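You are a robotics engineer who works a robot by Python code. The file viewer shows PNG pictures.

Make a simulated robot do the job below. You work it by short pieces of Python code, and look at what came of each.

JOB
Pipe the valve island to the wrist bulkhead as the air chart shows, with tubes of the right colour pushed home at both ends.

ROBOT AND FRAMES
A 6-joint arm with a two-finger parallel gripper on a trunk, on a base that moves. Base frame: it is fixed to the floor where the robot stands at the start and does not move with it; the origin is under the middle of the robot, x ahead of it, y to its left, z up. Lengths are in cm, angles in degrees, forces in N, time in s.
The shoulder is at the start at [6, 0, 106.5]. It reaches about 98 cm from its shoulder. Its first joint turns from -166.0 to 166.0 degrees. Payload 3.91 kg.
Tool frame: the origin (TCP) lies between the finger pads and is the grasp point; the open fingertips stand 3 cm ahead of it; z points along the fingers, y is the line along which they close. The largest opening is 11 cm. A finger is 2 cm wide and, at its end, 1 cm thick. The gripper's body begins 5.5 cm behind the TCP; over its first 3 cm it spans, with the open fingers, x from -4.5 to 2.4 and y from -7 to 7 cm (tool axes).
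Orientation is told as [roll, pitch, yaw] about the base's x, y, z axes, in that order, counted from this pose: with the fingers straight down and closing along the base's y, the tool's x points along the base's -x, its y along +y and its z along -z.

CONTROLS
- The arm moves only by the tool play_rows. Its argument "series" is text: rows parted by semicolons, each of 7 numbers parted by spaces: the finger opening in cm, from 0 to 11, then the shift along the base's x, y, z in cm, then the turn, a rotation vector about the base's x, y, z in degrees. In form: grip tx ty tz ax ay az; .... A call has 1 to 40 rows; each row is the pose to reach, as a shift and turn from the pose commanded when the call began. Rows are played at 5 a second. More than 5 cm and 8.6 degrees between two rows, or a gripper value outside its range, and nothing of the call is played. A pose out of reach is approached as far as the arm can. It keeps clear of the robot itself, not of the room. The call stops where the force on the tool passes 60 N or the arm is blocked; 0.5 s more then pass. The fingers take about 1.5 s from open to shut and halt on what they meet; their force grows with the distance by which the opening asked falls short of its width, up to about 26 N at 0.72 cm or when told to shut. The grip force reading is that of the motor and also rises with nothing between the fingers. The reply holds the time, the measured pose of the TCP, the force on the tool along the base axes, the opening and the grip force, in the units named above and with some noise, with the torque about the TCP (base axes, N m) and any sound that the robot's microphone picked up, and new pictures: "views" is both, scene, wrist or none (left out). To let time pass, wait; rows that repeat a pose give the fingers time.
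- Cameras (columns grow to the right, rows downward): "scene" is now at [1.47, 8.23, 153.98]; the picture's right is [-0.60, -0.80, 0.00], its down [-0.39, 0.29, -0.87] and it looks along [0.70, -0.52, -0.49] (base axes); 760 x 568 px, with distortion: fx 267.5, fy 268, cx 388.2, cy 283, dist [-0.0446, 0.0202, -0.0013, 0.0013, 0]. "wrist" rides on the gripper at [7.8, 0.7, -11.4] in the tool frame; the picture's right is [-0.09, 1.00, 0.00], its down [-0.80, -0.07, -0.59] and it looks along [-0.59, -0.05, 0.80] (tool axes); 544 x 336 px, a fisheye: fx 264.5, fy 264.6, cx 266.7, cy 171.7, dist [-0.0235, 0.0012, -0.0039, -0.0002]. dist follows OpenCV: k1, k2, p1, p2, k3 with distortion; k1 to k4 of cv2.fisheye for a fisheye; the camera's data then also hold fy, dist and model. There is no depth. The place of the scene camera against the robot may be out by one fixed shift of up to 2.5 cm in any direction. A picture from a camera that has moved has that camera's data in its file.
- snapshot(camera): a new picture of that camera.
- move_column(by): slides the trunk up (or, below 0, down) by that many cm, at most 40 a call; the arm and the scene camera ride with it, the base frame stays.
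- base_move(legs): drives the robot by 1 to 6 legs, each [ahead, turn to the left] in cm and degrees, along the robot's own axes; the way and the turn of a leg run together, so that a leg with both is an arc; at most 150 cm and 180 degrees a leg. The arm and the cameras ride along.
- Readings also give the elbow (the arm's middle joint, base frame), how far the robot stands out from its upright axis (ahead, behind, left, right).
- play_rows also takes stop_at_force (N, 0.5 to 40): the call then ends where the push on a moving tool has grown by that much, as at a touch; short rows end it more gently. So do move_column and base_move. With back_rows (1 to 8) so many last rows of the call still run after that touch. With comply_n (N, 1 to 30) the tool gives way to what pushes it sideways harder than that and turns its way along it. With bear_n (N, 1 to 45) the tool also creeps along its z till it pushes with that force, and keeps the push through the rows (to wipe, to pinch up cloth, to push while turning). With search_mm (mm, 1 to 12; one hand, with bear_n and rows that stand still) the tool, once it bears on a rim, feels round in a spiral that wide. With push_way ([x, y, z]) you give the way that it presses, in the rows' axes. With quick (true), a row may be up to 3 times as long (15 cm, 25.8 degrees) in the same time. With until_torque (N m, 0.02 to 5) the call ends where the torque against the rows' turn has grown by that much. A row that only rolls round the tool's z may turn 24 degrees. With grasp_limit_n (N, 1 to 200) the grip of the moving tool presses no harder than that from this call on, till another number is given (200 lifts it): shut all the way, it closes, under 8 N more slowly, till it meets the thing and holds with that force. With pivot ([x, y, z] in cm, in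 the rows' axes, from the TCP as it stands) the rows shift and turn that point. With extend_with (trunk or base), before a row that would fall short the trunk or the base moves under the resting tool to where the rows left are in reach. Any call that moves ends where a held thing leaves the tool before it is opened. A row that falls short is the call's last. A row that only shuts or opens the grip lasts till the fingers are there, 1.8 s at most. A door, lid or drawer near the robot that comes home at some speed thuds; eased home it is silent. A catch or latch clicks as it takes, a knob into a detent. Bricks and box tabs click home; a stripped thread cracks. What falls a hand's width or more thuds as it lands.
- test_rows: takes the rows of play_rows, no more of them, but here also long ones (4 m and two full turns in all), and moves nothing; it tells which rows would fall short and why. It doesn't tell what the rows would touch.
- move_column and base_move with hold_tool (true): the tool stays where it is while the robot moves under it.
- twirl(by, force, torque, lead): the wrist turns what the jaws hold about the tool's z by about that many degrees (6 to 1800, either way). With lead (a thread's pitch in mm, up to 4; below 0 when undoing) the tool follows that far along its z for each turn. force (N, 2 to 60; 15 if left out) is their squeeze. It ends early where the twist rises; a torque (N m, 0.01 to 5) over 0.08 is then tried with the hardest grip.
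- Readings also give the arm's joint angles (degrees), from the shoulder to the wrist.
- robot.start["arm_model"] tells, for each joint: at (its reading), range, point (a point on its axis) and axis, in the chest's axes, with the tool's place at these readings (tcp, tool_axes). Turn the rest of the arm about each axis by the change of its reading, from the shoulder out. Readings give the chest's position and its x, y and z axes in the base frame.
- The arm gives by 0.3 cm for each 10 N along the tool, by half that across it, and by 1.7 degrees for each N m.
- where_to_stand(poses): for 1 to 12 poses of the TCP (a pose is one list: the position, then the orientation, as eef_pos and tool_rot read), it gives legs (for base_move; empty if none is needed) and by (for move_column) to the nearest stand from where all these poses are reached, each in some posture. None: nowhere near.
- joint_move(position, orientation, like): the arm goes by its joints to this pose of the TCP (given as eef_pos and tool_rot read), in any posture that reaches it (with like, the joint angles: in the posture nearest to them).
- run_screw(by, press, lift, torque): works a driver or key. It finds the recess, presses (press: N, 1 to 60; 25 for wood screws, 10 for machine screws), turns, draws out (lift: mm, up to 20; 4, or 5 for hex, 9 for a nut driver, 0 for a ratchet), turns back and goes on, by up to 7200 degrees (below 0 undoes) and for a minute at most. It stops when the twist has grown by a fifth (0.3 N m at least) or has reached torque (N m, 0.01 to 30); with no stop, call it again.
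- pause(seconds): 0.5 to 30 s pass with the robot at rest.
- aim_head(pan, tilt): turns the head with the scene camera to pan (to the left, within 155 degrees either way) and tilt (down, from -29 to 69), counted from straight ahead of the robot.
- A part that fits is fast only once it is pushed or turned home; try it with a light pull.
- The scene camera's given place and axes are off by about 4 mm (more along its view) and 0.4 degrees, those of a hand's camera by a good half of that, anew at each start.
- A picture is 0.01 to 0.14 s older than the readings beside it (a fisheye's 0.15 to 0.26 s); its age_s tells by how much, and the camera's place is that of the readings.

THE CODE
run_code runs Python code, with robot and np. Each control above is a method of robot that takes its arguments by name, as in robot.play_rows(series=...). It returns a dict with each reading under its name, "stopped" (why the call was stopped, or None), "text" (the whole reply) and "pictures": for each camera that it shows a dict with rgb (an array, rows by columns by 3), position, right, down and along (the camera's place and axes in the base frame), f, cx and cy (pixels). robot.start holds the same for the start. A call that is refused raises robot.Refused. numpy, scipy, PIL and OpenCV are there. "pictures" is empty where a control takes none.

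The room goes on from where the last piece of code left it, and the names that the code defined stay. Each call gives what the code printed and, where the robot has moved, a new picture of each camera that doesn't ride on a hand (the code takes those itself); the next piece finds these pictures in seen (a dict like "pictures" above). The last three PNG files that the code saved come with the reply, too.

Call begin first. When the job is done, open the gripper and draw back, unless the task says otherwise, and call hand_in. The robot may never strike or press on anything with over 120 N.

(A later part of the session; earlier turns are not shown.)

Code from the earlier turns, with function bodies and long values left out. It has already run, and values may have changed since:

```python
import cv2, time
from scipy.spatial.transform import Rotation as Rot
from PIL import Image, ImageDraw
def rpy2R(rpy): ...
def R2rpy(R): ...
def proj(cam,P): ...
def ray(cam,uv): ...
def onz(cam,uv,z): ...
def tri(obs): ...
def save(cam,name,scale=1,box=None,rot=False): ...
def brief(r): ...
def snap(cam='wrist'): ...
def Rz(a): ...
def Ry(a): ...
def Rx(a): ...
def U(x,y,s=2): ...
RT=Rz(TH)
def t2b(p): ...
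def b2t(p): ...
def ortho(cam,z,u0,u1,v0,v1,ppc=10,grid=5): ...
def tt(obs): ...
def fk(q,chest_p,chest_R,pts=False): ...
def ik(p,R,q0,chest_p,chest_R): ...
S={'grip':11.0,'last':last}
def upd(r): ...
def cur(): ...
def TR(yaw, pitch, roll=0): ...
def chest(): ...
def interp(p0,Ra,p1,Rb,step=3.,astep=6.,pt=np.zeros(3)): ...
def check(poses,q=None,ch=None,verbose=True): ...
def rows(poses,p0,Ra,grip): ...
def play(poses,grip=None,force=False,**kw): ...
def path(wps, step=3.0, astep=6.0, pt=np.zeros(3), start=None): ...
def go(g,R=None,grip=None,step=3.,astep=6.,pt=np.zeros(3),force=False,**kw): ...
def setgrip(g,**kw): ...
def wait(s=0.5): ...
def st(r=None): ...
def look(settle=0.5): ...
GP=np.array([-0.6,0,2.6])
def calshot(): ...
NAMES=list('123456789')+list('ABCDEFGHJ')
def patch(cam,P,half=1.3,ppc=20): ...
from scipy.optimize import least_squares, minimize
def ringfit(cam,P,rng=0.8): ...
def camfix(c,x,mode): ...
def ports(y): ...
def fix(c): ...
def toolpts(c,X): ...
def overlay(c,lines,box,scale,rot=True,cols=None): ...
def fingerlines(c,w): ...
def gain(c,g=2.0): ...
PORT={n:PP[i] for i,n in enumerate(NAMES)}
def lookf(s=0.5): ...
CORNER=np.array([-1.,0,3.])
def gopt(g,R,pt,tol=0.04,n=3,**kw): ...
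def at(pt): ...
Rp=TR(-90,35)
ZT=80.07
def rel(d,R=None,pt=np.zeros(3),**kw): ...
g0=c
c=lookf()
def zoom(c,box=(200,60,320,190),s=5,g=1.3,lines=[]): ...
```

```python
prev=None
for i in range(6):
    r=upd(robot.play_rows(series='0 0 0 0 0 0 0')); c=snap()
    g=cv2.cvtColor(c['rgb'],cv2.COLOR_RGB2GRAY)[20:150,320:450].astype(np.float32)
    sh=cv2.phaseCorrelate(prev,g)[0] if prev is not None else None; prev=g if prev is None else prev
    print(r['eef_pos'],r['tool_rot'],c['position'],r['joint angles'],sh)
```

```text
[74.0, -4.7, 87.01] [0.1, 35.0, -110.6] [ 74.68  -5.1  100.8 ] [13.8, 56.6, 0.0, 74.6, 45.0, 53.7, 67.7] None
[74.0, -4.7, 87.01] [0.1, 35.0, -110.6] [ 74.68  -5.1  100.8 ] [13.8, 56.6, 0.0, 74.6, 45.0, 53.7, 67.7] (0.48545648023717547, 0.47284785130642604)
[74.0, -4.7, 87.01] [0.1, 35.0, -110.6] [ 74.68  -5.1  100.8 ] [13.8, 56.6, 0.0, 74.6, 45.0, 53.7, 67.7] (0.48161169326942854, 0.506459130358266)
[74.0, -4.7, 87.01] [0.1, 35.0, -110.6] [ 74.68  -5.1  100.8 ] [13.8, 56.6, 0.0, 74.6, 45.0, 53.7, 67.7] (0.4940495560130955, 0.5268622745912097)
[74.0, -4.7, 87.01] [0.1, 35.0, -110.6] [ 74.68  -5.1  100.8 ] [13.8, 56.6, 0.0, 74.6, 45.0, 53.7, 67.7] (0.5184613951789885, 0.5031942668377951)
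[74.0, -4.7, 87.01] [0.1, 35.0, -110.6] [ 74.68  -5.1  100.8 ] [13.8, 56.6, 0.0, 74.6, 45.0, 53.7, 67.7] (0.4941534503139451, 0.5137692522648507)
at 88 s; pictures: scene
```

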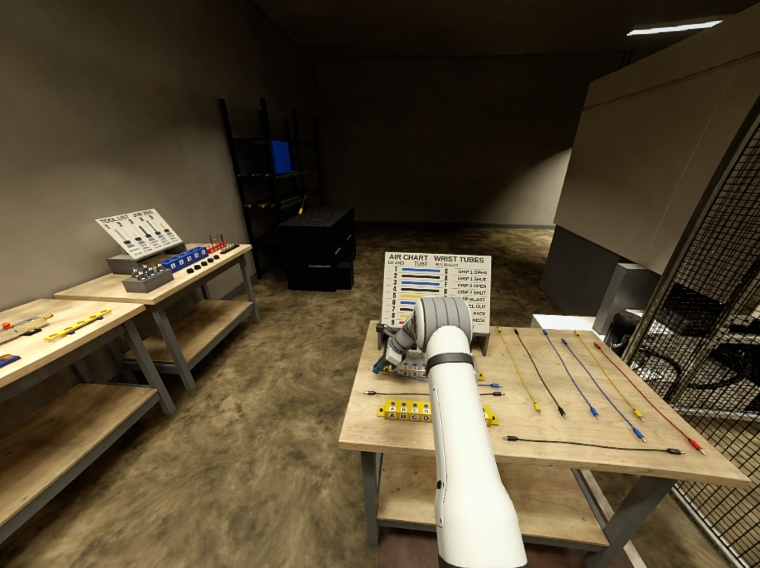

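```python
H={}
def sethold(alpha,s=1.85,h=0.57,y=0.):
    a=np.radians(alpha); d=np.array([np.cos(a),0,np.sin(a)]); up=np.array([np.sin(a),0,-np.cos(a)])
    H.update(alpha=alpha,d=d,up=up,s=s,h=h,y=y); H['face']=CORNER+h*up+s*d+np.array([0,y,0]); H['tip']=H['face']+1.4*d
def pluglines(c,face,d,tool=True):
    # outline of a plug (face centre, axis d) as picture polylines
    f=(lambda X:toolpts(c,X)) if tool else t2b
    e1=np.cross(d,[0.3,0.5,0.81]);e1/=np.linalg.norm(e1);e2=np.cross(d,e1);a=np.linspace(0,2*np.pi,25)
    circ=np.outer(np.cos(a),e1)+np.outer(np.sin(a),e2)
    L=[]
    for s0,s1,r0,r1 in [(-2.2,0,.6,.6),(0,1.4,.3,.3),(-2.8,-2.2,.25,.45)]:
        uv=proj(c,f(np.vstack([face+s0*d+r0*circ,face+s1*d+r1*circ])))
        hl=cv2.convexHull(uv.astype(np.float32))[:,0]; L.append(np.vstack([hl,hl[:1]]))
    return L
sethold(35)
c=lookf(); z0=zoom(c,lines=pluglines(c,H['face'],H['d']))
P1=PORT['1']; Ri=TR(-45,-55)
wp=[([71.5,23,89],TR(-90,20)),([72.5,20,91],TR(-70,-20)),(P1+[0,0,4.0],Ri)]
ps=path(wp,2,5,H['tip']); check(ps); play(ps); wait(1); st(); print(at(H['tip']))
c=lookf(); save(c,'b.png',2,rot=True)
Image.fromarray(np.hstack([z0,zoom(c,lines=pluglines(c,H['face'],H['d']))])).save('a.png')
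upd(robot.aim_head(pan=-15,tilt=45))
```

```text
check ok True margin 48 maxstep 7 minpitch 53 end [ -5.  53.   0.  83. -75.  53. 124.]
t 94.6 p [74.   17.69 92.24] rpy [ -0.4 -55.1 -44.7] F [-0.3 -0.1 -0.2] T [0.   0.02 0.  ] w 1.16 25.8 q [-5.5, 52.8, 0.0, 82.5, -74.6, 53.7, 123.9] stop None
[75.735 15.928 88.093]
at 97 s; pictures: scene, b.png, a.png
```

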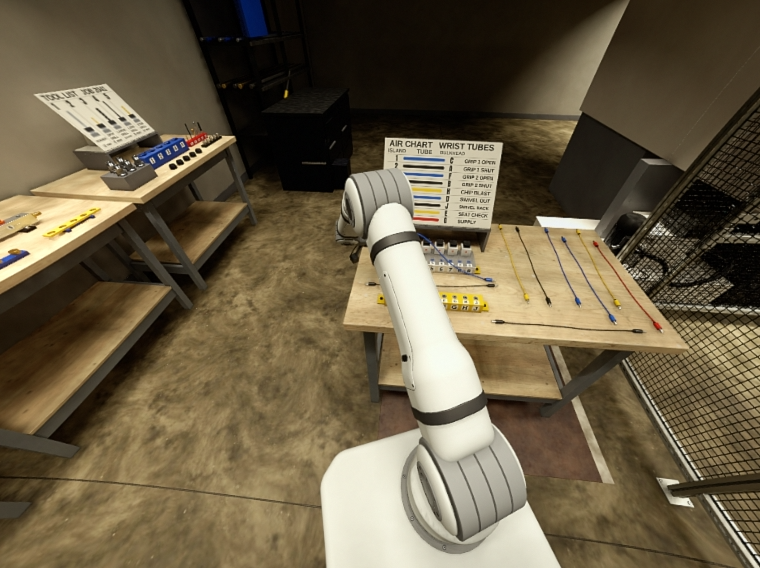

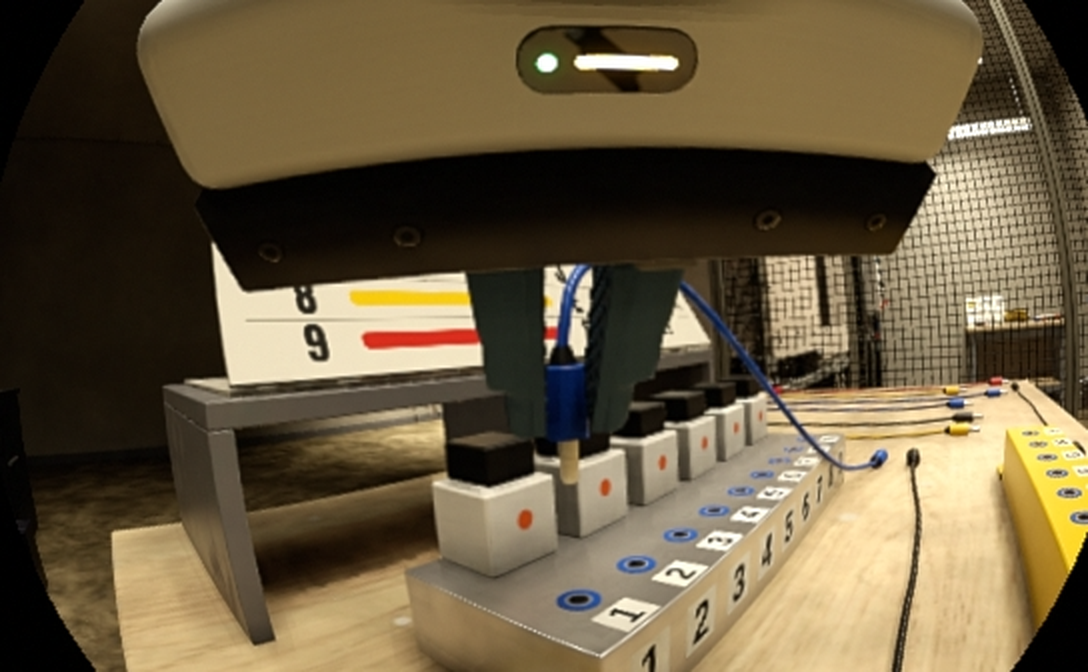

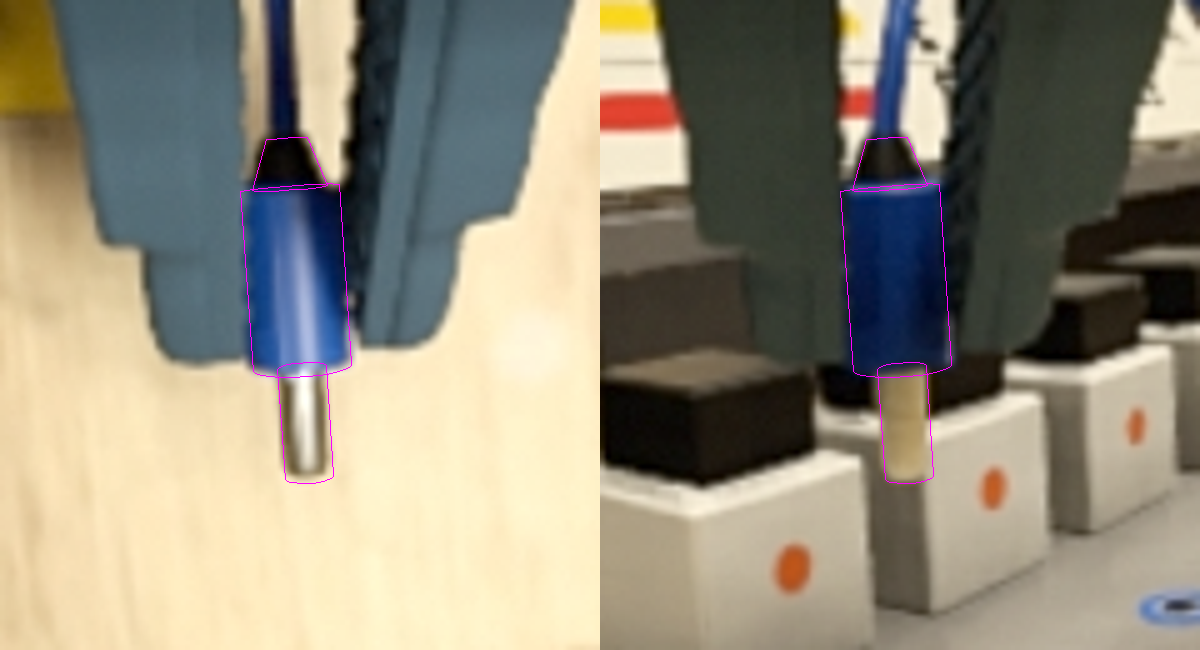

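```python
USED=set()
def localize(c,verbose=True,sp=0.12,sr=0.15):
    obs=[]
    for n in NAMES:
        if n in USED: continue
        P=PORT[n]; uv=proj(c,t2b(P))[0]
        if not(8<uv[0]<536 and 8<uv[1]<190): continue
        dv=b2t(c['position'])-P; D=np.linalg.norm(dv); px=264*1.2/D*dv[2]/D
        if px<2.2: continue
        Q,f=ringfit(c,P,0.6)
        if f<0.16 and np.linalg.norm(Q-P)<1.0: obs.append((n,proj(c,t2b(Q))[0],Q-P))
    piv=toolpts(c,GP)[0]
    def mk(x):
        d=dict(c); Rr=Rot.from_rotvec(t2b(x[3:]),degrees=True).as_matrix()
        d['position']=piv+Rr@(c['position']-piv)+t2b(x[:3])
        for k in('right','down','along'): d[k]=Rr@c[k]
        d['p']=b2t(piv+Rr@(t2b(c['p'])-piv))+x[:3]; d['R']=RT.T@Rr@RT@c['R']; return d
    if not obs:
        print('no rings'); return c,np.zeros(6)
    def res(x):
        d=mk(x); return np.r_[np.concatenate([(proj(d,t2b(PORT[n]))[0]-uv)/0.3 for n,uv,_ in obs]),x[:3]/sp,x[3:]/sr]
    o=least_squares(res,np.zeros(6),loss='soft_l1',f_scale=2)
    if verbose: print('rings',''.join(n for n,_,_ in obs),'corr',np.round(o.x,2),'rms px %.2f'%(0.3*np.sqrt((o.fun[:-6]**2).mean())))
    return mk(o.x),o.x
def ringline(c,n,r=0.62):
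    a=np.linspace(0,2*np.pi,33); return proj(c,t2b(PORT[n]+r*np.c_[np.cos(a),np.sin(a),0*a]))
def aim(n,show=True):
    c=lookf(); c2,x=localize(c); tip=c2['p']+c2['R']@H['tip']; e=tip-PORT[n]
    print('tip - port',np.round(e,2),'axis',np.round(c2['R']@H['d'],3))
    L=pluglines(c2,H['face'],H['d'])+[ringline(c2,n),proj(c2,t2b([tip[0],tip[1],PORT[n][2]]))]
    return e,c2,zoom(c2,(205,25,315,165),5,1.4,L)
e,c,z1=aim('1')
rel(-e+[0,0,1.5],Ri,pt=H['tip'],step=0.7); e,c,z2=aim('1'); st()
Image.fromarray(np.hstack([z1,z2])).save('a.png')
```

```text
rings 123FG corr [-0.06 -0.03  0.1  -0.06  0.11 -0.01] rms px 0.10
tip - port [ 0.04 -0.05  4.12] axis [-0.004 -0.005 -1.   ]
no rings
tip - port [0.1  0.05 1.43] axis [-0.002 -0.004 -1.   ]
t 103.2 p [73.98 17.74 89.65] rpy [ -0.4 -55.1 -44.7] F [-0.2 -0.1 -0.1] T [-0.    0.01 -0.01] w 1.16 25.7 q [-5.6, 55.3, 0.0, 82.2, -76.1, 53.2, 126.6] stop None
at 103 s; pictures: scene, a.png
```

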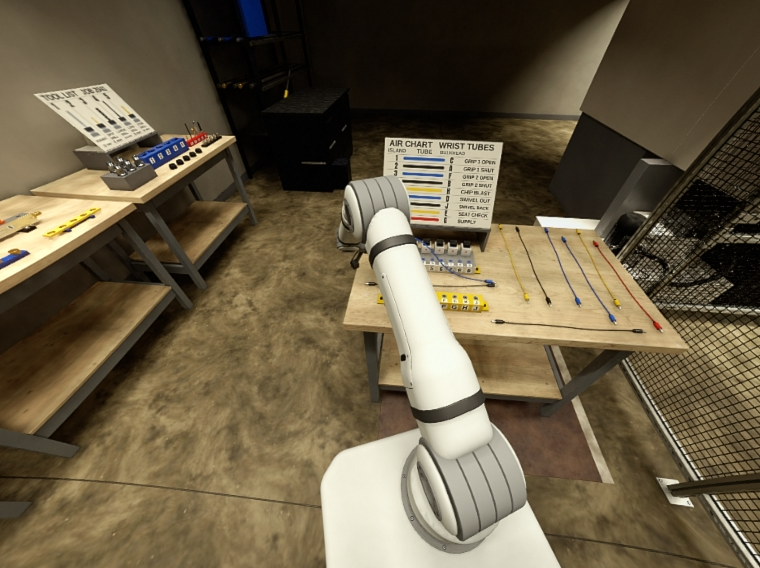

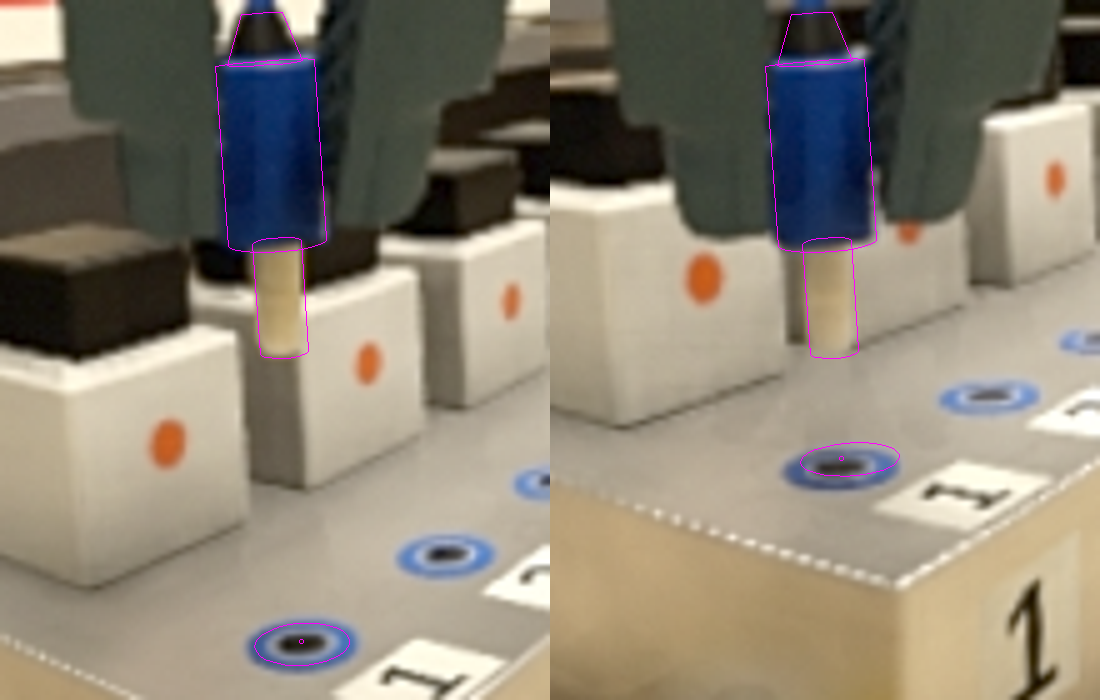

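```python
def down(dz,f,step=0.1,**kw):
    n=int(np.ceil(abs(dz)/step))
    ser='; '.join('%.2f 0 0 %.3f 0 0 0'%(S['grip'],-dz*(i+1)/n) for i in range(n))
    r=upd(robot.play_rows(series=ser,stop_at_force=f,**kw)); st(); return r
def depth(n): return np.round(at(H['tip'])-PORT[n],2)
def pic(n=None):
    c=lookf(); return zoom(c,(205,45,315,165),5,1.4,pluglines(c,H['face'],H['d']))
down(1.2,4,0.3); z1=pic(); print(depth('1'))
down(1.4,6,0.07); z2=pic(); st(); print(depth('1'))
Image.fromarray(np.hstack([z1,z2])).save('a.png')
```

```text
t 106.4 p [73.97 17.68 88.5 ] rpy [ -0.4 -55.1 -44.7] F [-0.8  0.  -0.5] T [0.   0.   0.03] w 1.16 26.4 q [-5.5, 56.5, 0.0, 82.0, -76.9, 52.9, 127.8] stop None
  >> joints allow a turn about the tool's z of: [40.0, -300.0]
[0.09 0.   0.26]
t 111.6 p [73.95 17.7  87.4 ] rpy [ -0.1 -55.1 -45. ] F [ 0.6 -3.2  2. ] T [-0.11 -0.03 -0.02] w 1.16 26.1 q [-5.5, 57.7, 0.0, 81.6, -77.6, 52.7, 129.1] stop stopped in row 20: the force on the tool changed by as much as was asked; the commanded pose now lies on the row's line, as far along as the tool got
  >> joints allow a turn about the tool's z of: [40.0, -300.0]
  >> stopped in row 20: the force on the tool changed by as much as was asked; the commanded pose now lies on the row's line, as far along as the tool got
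t 112.1 p [73.95 17.71 87.39] rpy [ -0.3 -55.2 -44.9] F [ 0.4 -2.3  1.1] T [-0.12 -0.01 -0.01] w 1.16 26.0 q [-5.5, 57.8, 0.0, 81.5, -77.6, 52.8, 129.0] stop None
[ 0.08  0.01 -0.83]
at 112 s; pictures: scene, a.png
```

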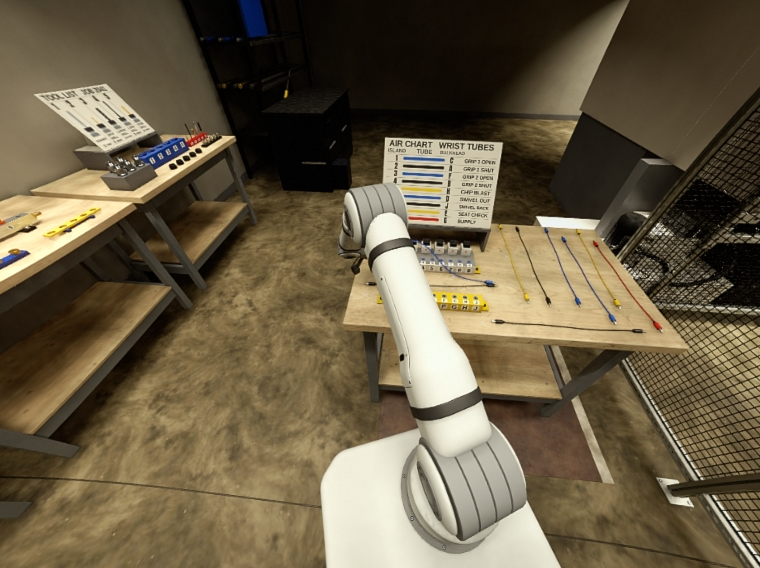

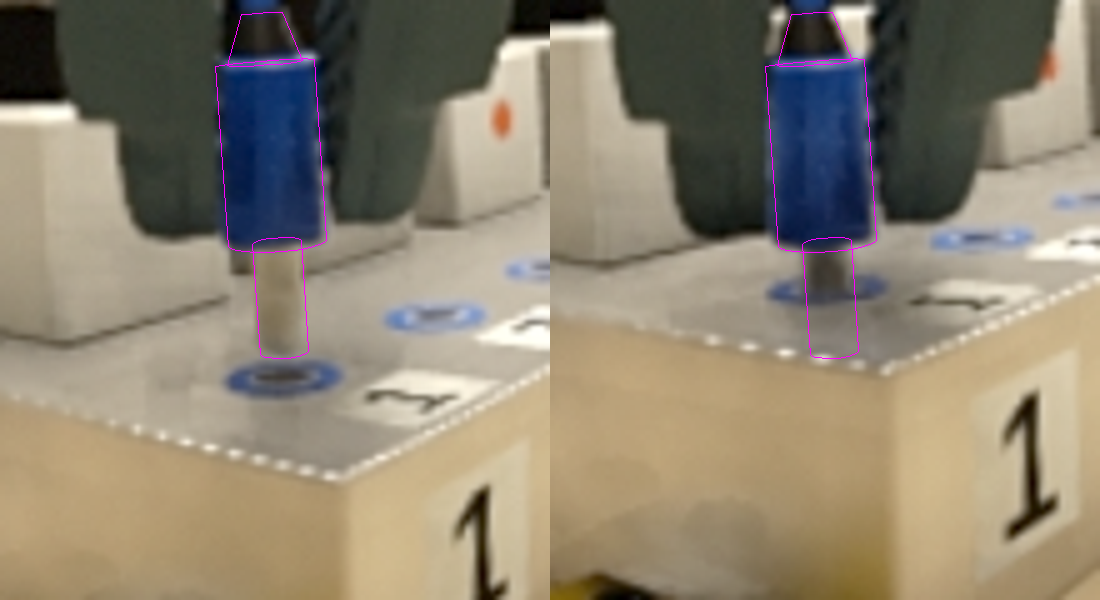

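```python
r=down(0.9,14,0.06); z1=pic(); st(); print(depth('1'))
Image.fromarray(z1).save('a.png')
```

```text
t 115.5 p [74.01 17.74 87.09] rpy [  0.4 -56.  -45.4] F [ 1.1 -1.7 11.6] T [-0.28 -0.25  0.  ] w 1.16 26.7 q [-5.6, 58.2, 0.0, 81.6, -78.8, 53.0, 130.5] stop None
  >> joints allow a turn about the tool's z of: [40.0, -300.0]
t 116.0 p [74.01 17.75 87.09] rpy [  0.4 -56.  -45.4] F [ 1.7 -2.6 12. ] T [-0.27 -0.26 -0.01] w 1.16 26.4 q [-5.6, 58.2, 0.0, 81.7, -78.8, 53.0, 130.5] stop None
[ 0.2   0.04 -1.09]
at 116 s; pictures: scene, a.png
```

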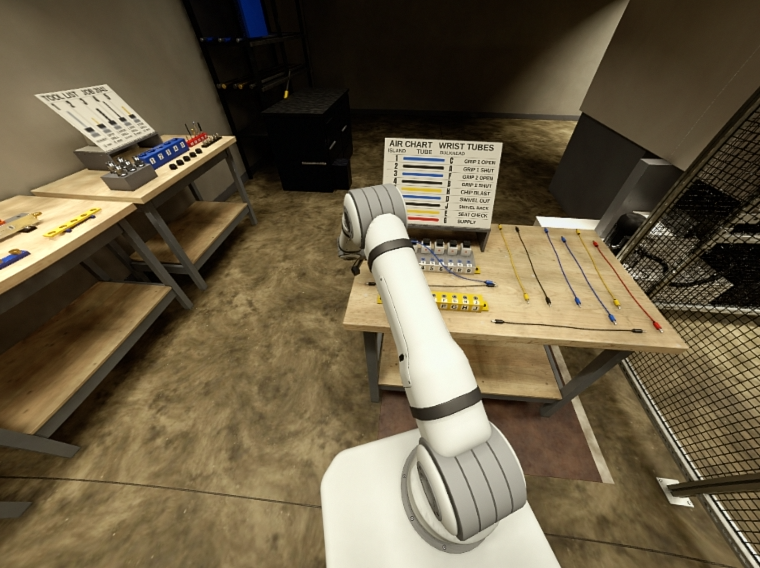

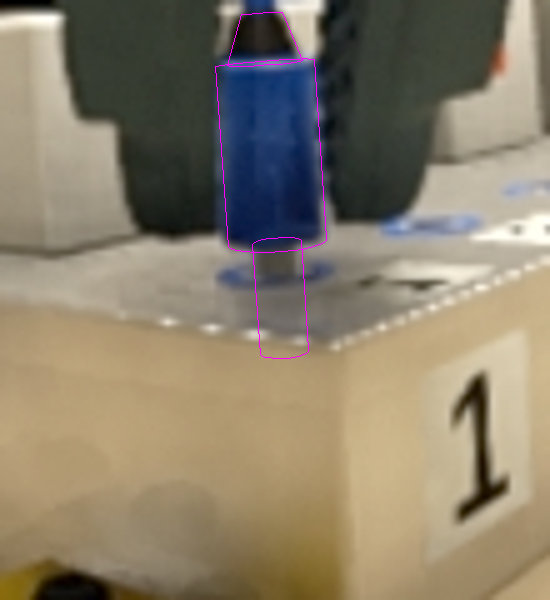

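```python
zs=[]
for i in range(3):
    r=down(0.2,10,0.05); zs.append(pic()); print(depth('1'),np.round(b2t(S['last']['mean force']),1))
    if 'click' in r['text'].lower() or S['last']['mean force'][2]>24: break
Image.fromarray(np.hstack(zs)).save('a.png')
```

```text
t 117.2 p [73.92 17.72 86.67] rpy [  0.3 -55.7 -45.3] F [ 2.1 -1.7 10.7] T [-0.22 -0.25 -0.03] w 1.16 26.4 q [-5.6, 58.6, 0.0, 81.5, -78.9, 52.9, 130.7] stop None
  >> joints allow a turn about the tool's z of: [40.0, -300.0]
  >> heard: snap
[ 0.09  0.01 -1.53] [ 1.5 -1.9  9.9]
t 118.7 p [73.93 17.73 86.63] rpy [  0.1 -55.9 -45.3] F [-0.3 -4.  12.3] T [-0.32 -0.17 -0.08] w 1.16 26.3 q [-5.7, 58.9, 0.0, 81.1, -78.6, 53.2, 130.4] stop None
  >> joints allow a turn about the tool's z of: [40.0, -300.0]
[ 0.1   0.01 -1.56] [-0.  -4.2 12.5]
t 120.2 p [73.91 17.74 86.62] rpy [  0.3 -56.1 -45.4] F [ 1.3 -2.7 16.7] T [-0.31 -0.28 -0.03] w 1.16 25.8 q [-5.7, 58.8, 0.0, 81.3, -79.1, 53.2, 130.9] stop None
  >> joints allow a turn about the tool's z of: [40.0, -300.0]
[ 0.1   0.   -1.56] [ 1.5 -2.4 15.9]
at 121 s; pictures: scene, a.png
```

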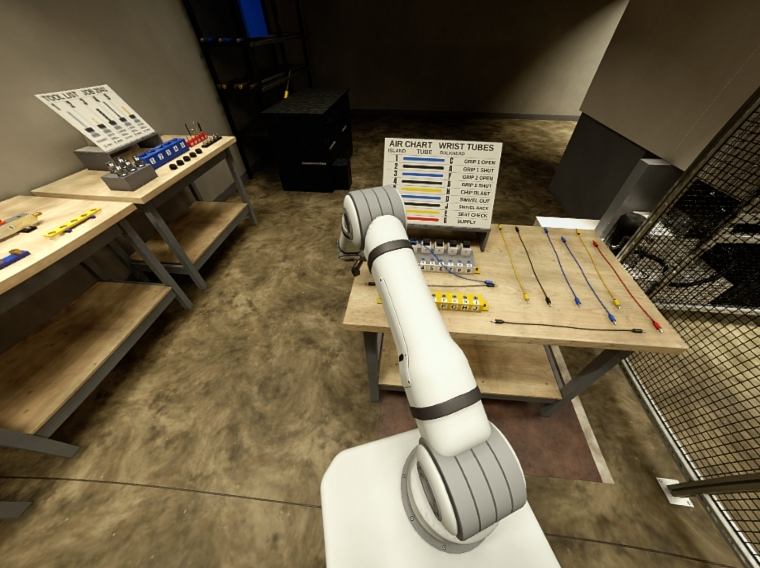

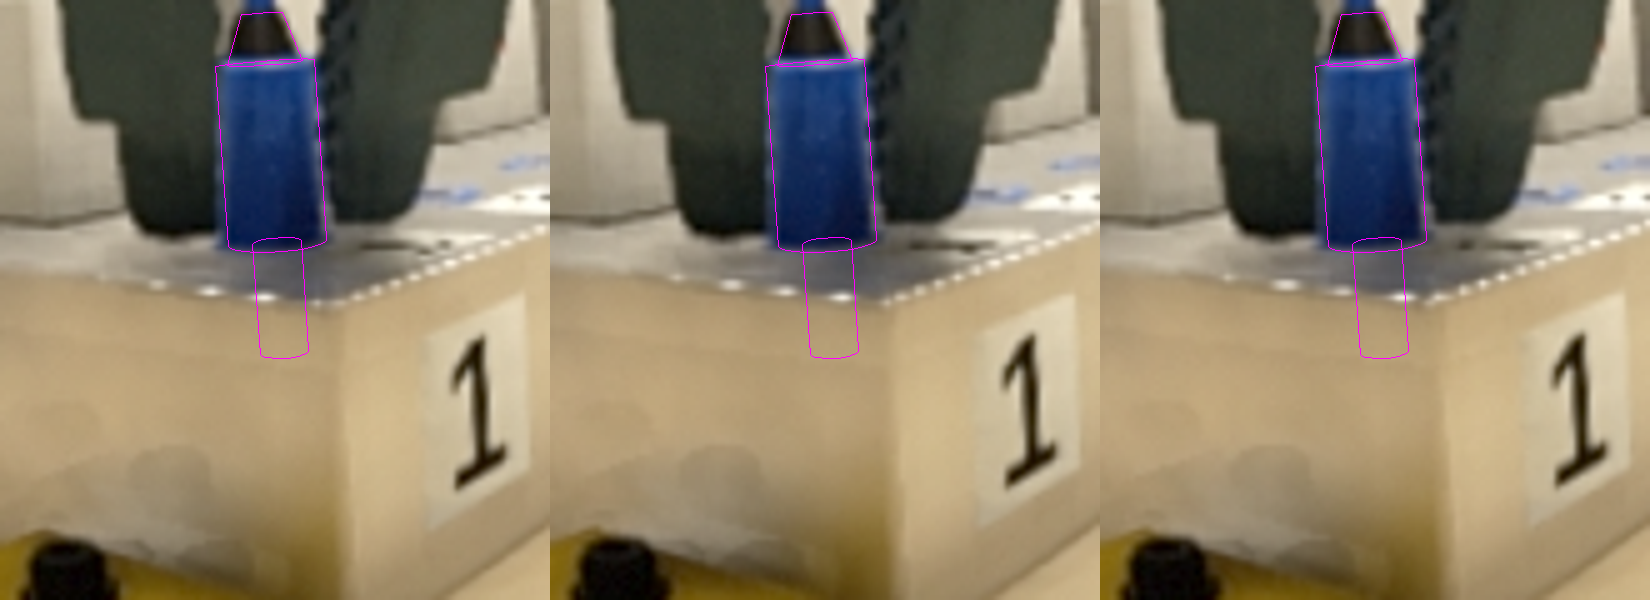

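```python
def dz(d,step=0.1):
    n=int(np.ceil(abs(d)/step))
    ser='; '.join('%.2f 0 0 %.3f 0 0 0'%(S['grip'],d*(i+1)/n) for i in range(n))
    upd(robot.play_rows(series=ser)); r=wait(0.6); return b2t(r['mean force'])
F=dz(0.6); print(F,depth('1'))
for i in range(6):
    if F[2]<-3.5: break
    F=dz(0.12); print(F,depth('1'))
z1=pic()
F=dz(-0.15); print(F,depth('1'))
Image.fromarray(z1).save('a.png')
```

```text
[ 2.215 -2.983  4.4  ] [ 0.09  0.01 -1.55]
[ 1.23  -3.319  1.5  ] [ 0.09  0.01 -1.55]
[ 2.468 -2.291 -1.24 ] [ 0.09  0.01 -1.56]
[ 2.892 -2.453 -0.98 ] [ 0.09  0.01 -1.56]
[ 2.726 -2.066 -4.11 ] [ 0.07  0.   -1.56]
[ 2.161 -2.352 -0.93 ] [ 0.09  0.02 -1.56]
at 129 s; pictures: scene, a.png
```

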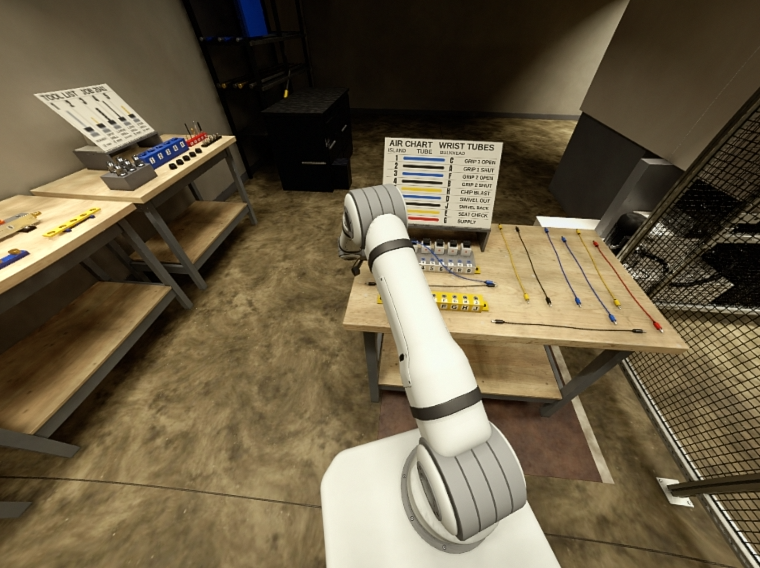

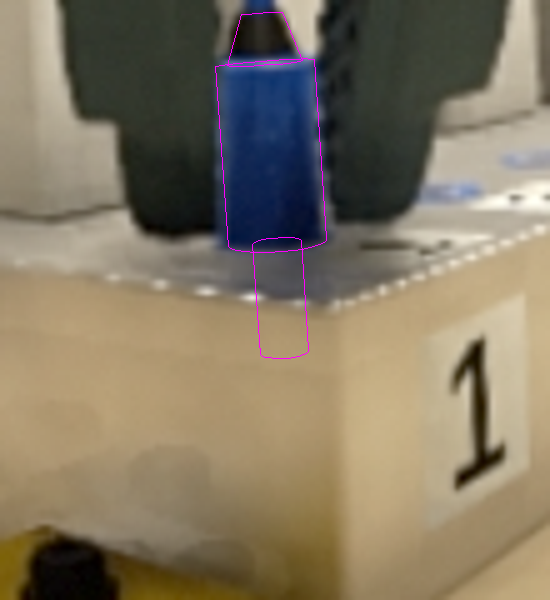

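```python
USED.add('1')
def release(w=2.4,back=5,up=1.5):
    setgrip(w); p,R=cur(); z=R[:,2]; hd=np.array([z[0],z[1],0]); hd/=np.linalg.norm(hd)
    rel(-hd*back+[0,0,up],step=1.0,stop_at_force=8); st()
release()
c=lookf(); save(c,'a.png',2,rot=True)
ps=path([([62,22,104],TR(-30,-30)),([66,4,108],TR(0,10))],pt=GP); check(ps); play(ps,grip=9)
c=lookf(); save(c,'b.png',2,rot=True); ov1=c
ps=path([([62,-14,100],TR(60,15))],pt=GP); check(ps); play(ps)
c=lookf(); save(c,'c.png',2,rot=True); ov2=c
```

```text
t 132.7 p [70.37 21.44 87.97] rpy [ -0.  -55.1 -45.1] F [ 1.1 -0.2  1.1] T [ 0.01  0.01 -0.02] w 2.36 0.1 q [-10.1, 55.3, 0.0, 85.5, -75.6, 55.2, 131.8] stop None
  >> joints allow a turn about the tool's z of: [40.0, -300.0]
check ok True margin 29 maxstep 13 minpitch 45 end [19. 37.  0. 67.  0. 86.  2.]
check ok True margin 29 maxstep 6 minpitch 67 end [ 31.  35.   0.  84. -15.  67. -64.]
at 140 s; pictures: scene, a.png, b.png, c.png
```

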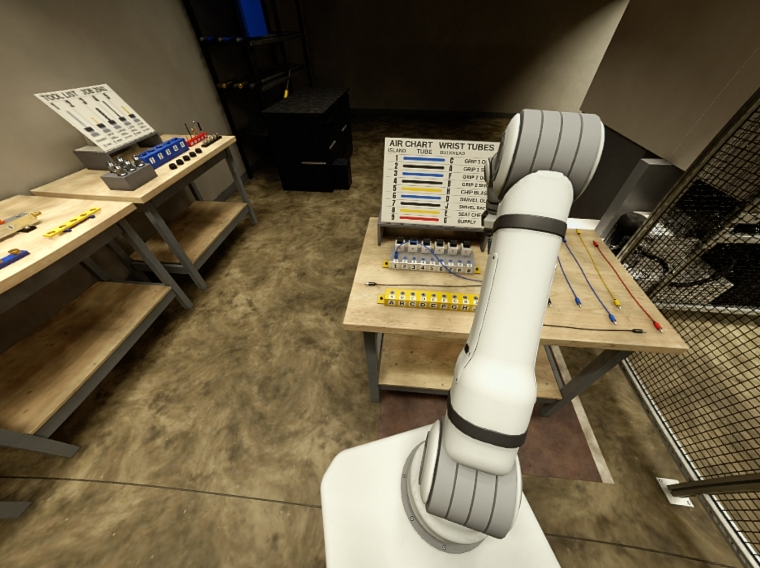

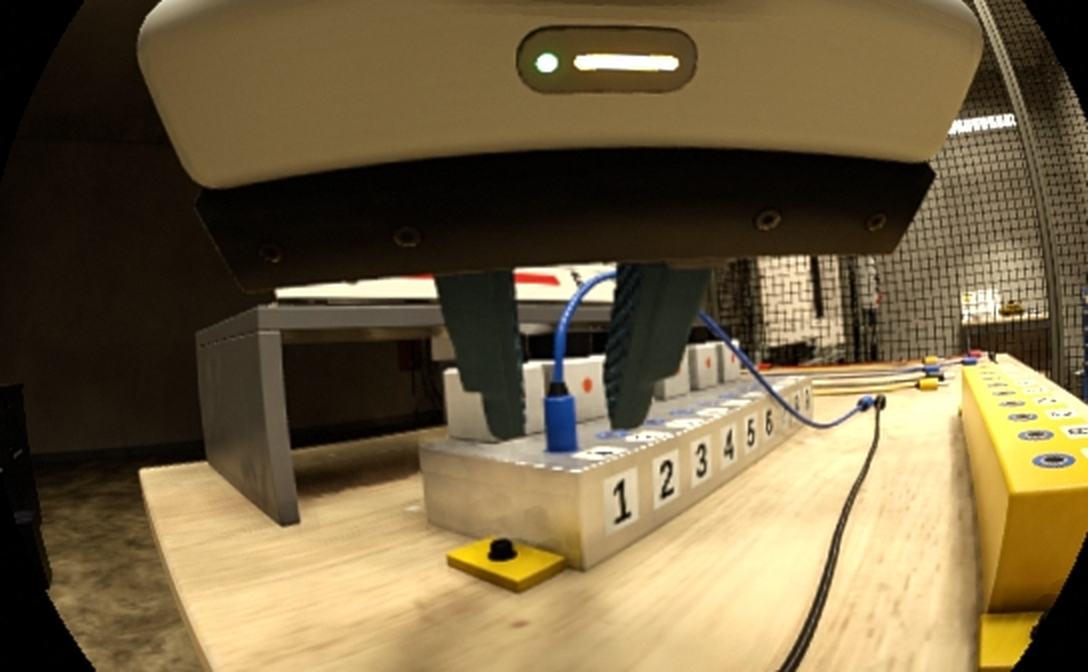

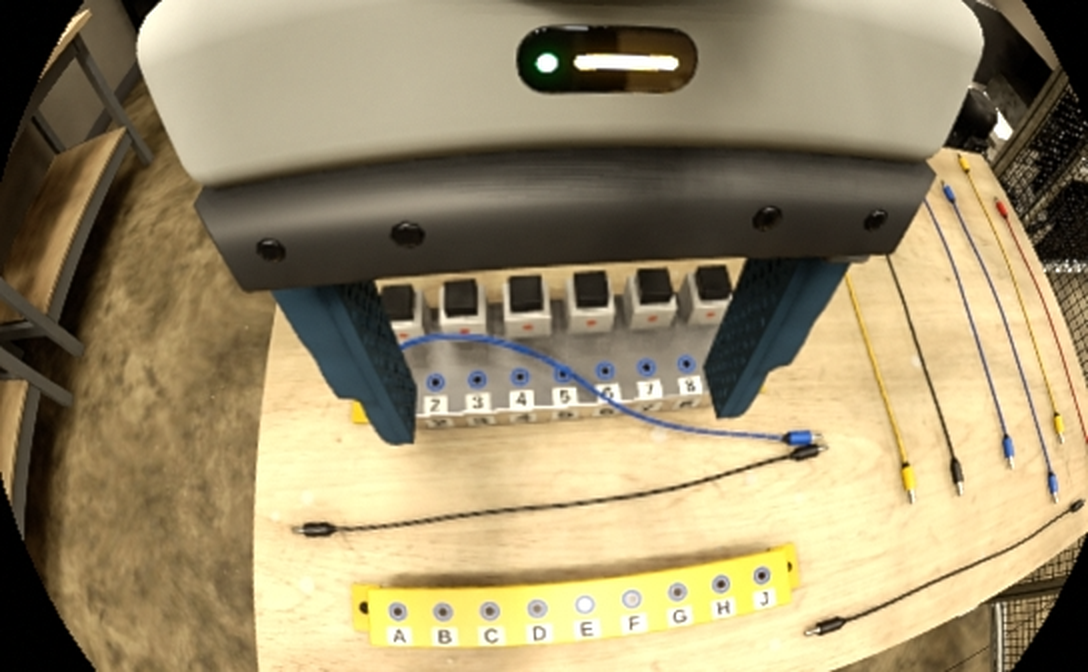

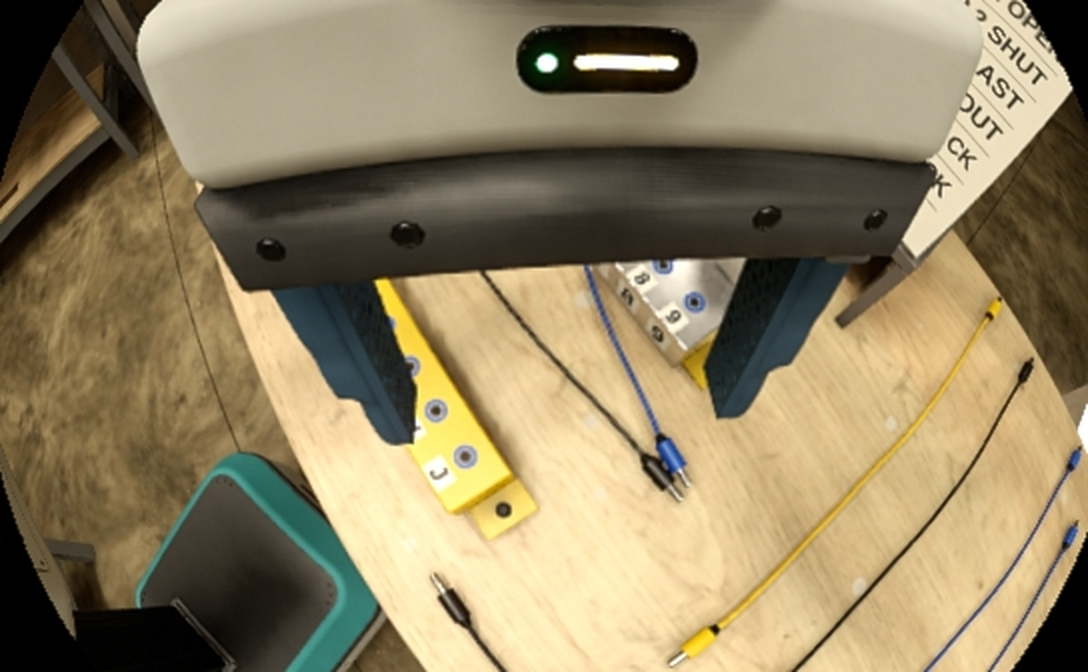

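```python
ortho(ov2,80.5,48,82,-35,0,30,2).save('a.png')
```

```text
at 140 s; pictures: a.png
```

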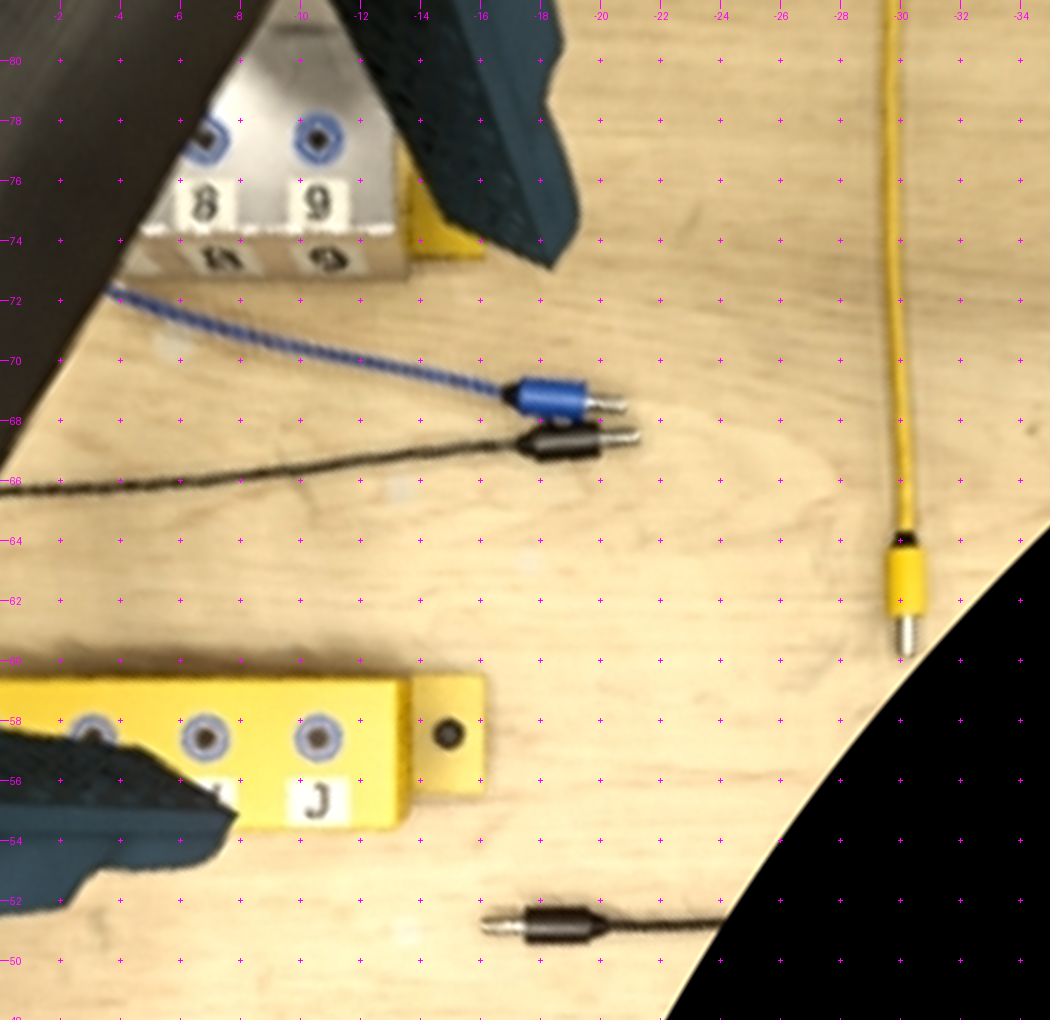

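```python
TIPC=np.array([0,0,3.])
Rv=TR(95,0)
go([66.8,-12.5,86],Rv,pt=TIPC,grip=1.4); c=lookf(); z1=np.array(ortho(c,80.3,58,74,-24,-4,30,2))
go([66.8,-12.5,80.8],Rv,pt=TIPC,step=0.5,stop_at_force=4); st()
down(1.0,3,0.06); print(at(TIPC)); dz(0.1)
c=lookf(); z2=np.array(ortho(c,80.3,58,74,-24,-4,30,2))
Image.fromarray(np.hstack([z1,z2])).save('a.png')
```

```text
t 145.4 p [ 66.79 -12.47  83.62] rpy [ 0.1 -0.1 95.2] F [-0.1 -0.   0.2] T [0.01 0.04 0.02] w 1.38 0.0 q [33.9, 52.6, 0.0, 82.5, 0.1, 45.0, -108.6] stop None
  >> joints allow a turn about the tool's z of: [280.0, -60.0]
t 149.6 p [ 66.77 -12.51  82.98] rpy [ 0.2 -0.1 95.1] F [-0.2 -0.4  1.4] T [0.02 0.01 0.01] w 1.37 0.1 q [34.0, 53.3, 0.0, 82.5, 0.1, 44.3, -108.7] stop stopped in row 17: the force on the tool changed by as much as was asked; the commanded pose now lies on the row's line, as far along as the tool got
  >> joints allow a turn about the tool's z of: [280.0, -60.0]
  >> stopped in row 17: the force on the tool changed by as much as was asked; the commanded pose now lies on the row's line, as far along as the tool got
[ 66.758 -12.505  79.98 ]
at 151 s; pictures: scene, a.png
```

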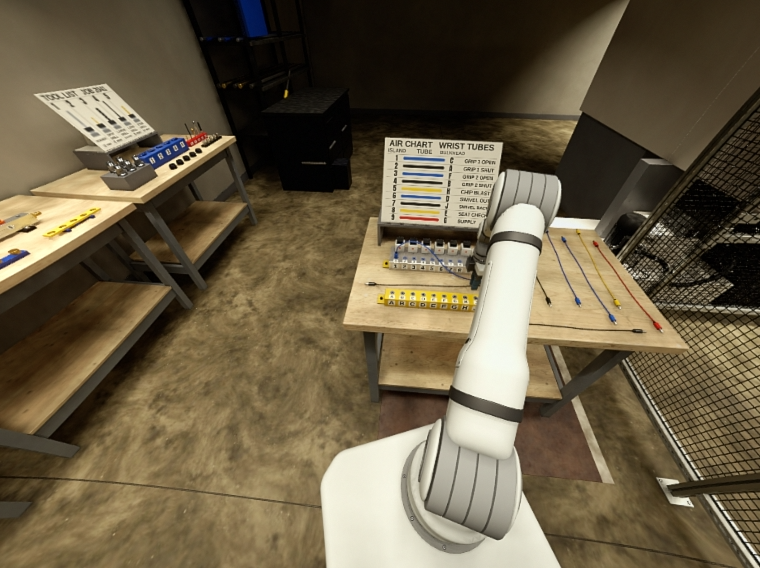

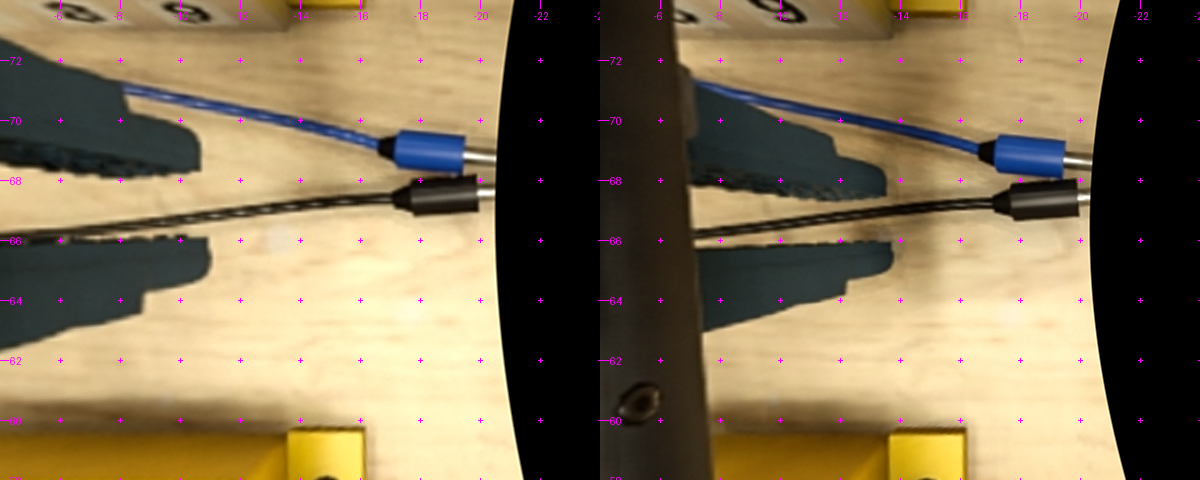

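```python
setgrip(0.5)
rel([-3.2,0,0.0],TR(82,0),pt=TIPC,step=0.4,astep=2,stop_at_force=8); st()
setgrip(1.4); rel([0,0,8],step=1.5)
go([67,-19,88],TR(90,25),pt=CORNER,grip=3)
c=lookf(); save(c,'a.png',2,rot=True); ortho(c,80.65,58,76,-26,-8,40,1).save('b.png')
```

```text
t 153.9 p [ 63.44 -12.43  82.99] rpy [-0.1  0.3 82. ] F [-0.4  1.4  0.9] T [0.01 0.   0.  ] w 0.42 0.2 q [34.5, 49.7, 0.0, 90.3, -0.5, 39.9, -95.7] stop None
  >> joints allow a turn about the tool's z of: [260.0, -70.0]
at 158 s; pictures: scene, a.png, b.png
```

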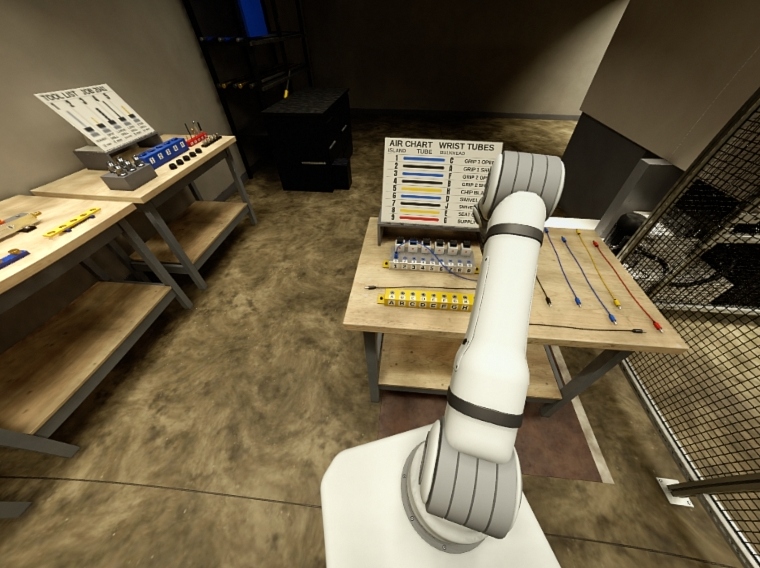

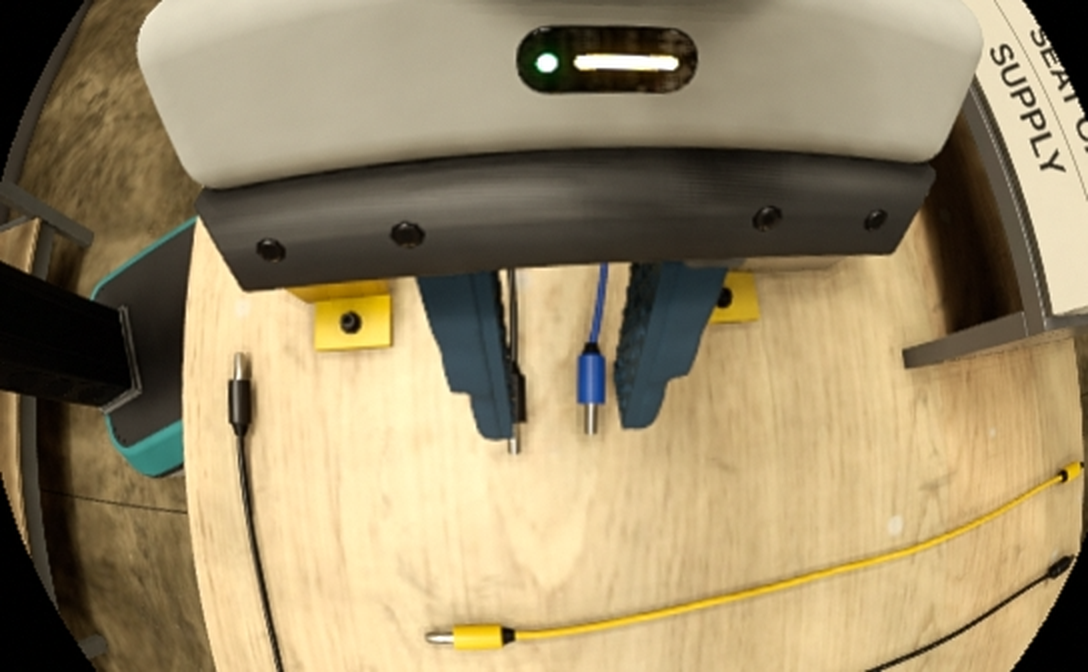

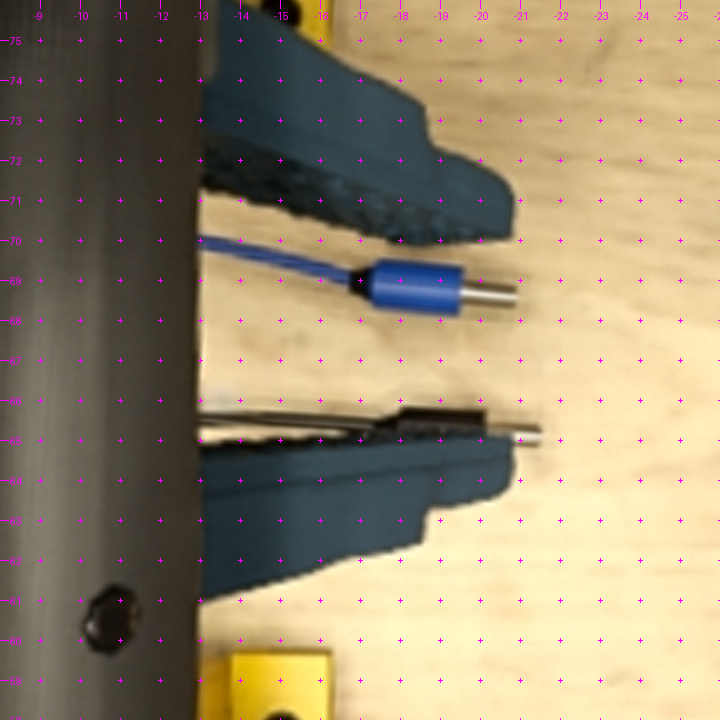

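```python
def fitplug(c,face0,ang0,rng=0.6,arng=12,z=None):
    # face0: (u,v) of the sleeve's front face; ang0: heading of the tip (deg)
    z=ZT+0.6 if z is None else z
    half=4.5;ppc=20; P=np.array([face0[0],face0[1],z]); im=cv2.GaussianBlur(patch(c,P,half,ppc).astype(np.float32),(0,0),0.6)
    e=0.11; ss=np.linspace(-2.05,-0.15,10); ys=np.array([-.5,-.44,-.38,.38,.44,.5])
    ins=np.vstack([np.c_[ss,0*ss+.6-e],np.c_[ss,0*ss-.6+e],np.c_[0*ys-e,ys],np.c_[0*ys-2.2+e,ys*1.05]])
    out=np.vstack([np.c_[ss,0*ss+.6+e],np.c_[ss,0*ss-.6-e],np.c_[0*ys+e,ys],np.c_[0*ys-2.2-e,ys*1.05]])
    wts=np.r_[np.ones(20),np.ones(6)*1.5,np.ones(6)*0.4]
    def sm(x,Q):
        a=np.radians(x[2]); u=x[0]+Q[:,0]*np.cos(a)-Q[:,1]*np.sin(a); v=x[1]+Q[:,0]*np.sin(a)+Q[:,1]*np.cos(a)
        return cv2.remap(im,((half-v)*ppc).astype(np.float32)[None],((half-u)*ppc).astype(np.float32)[None],cv2.INTER_LINEAR)[0]
    def cost(x):
        d=sm(x,out)-sm(x,ins); m=d.mean(0); return -((d@m/np.linalg.norm(m))*wts).sum()/wts.sum()
    g=np.arange(-rng,rng+.01,0.1)
    best=min((cost((a,b,t)),a,b,t) for a in g for b in g for t in ang0+np.arange(-arng,arng+.1,3))
    x0=np.array(best[1:]); o=minimize(cost,x0,method='Nelder-Mead',options=dict(xatol=0.003,fatol=1e-3,initial_simplex=x0+np.array([[0,0,0],[.05,0,0],[0,.05,0],[0,0,1.5]])))
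    return P+np.r_[o.x[:2],0],o.x[2],-o.fun
def hd(a): return np.array([np.cos(np.radians(a)),np.sin(np.radians(a)),0])
def wrap(a): return (a+180)%360-180
def pickpose(face,ang,alpha,s=None,yawref=None):
    s=s or 2*np.cos(np.radians(alpha))+0.22
    g=np.array(face)-s*hd(ang); g[2]=ZT
    return g,TR(wrap(ang+180),alpha),s
def prepick(face,ang,alpha,w=2.4,hgt=3.,rng=0.6):
    g,R,s=pickpose([face[0],face[1],0],ang,alpha)
    go(g+[0,0,hgt],R,pt=CORNER,grip=w,step=1.5,astep=4)
    c=lookf(); F,A,sc=fitplug(c,face,ang,rng); print('plug face',np.round(F,2),'ang %.1f score %.0f'%(A,sc))
    return F,A,zoom(c,(200,60,320,190),5,1.2,pluglines(c,F,hd(A),False))
F,A,z=prepick([68.72,-19.55],-95,40,w=2.3,hgt=3); st()
Image.fromarray(z).save('a.png')
```

```text
plug face [ 68.78 -19.53  80.67] ang -95.8 score 174
t 160.6 p [ 68.94 -16.46  85.88] rpy [ 0.  40.1 85.3] F [-0.  -0.   0.1] T [ 0.03 -0.02  0.01] w 2.34 0.1 q [25.4, 57.2, 0.0, 77.7, -49.9, 57.2, -57.4] stop None
at 161 s; pictures: scene, a.png
```

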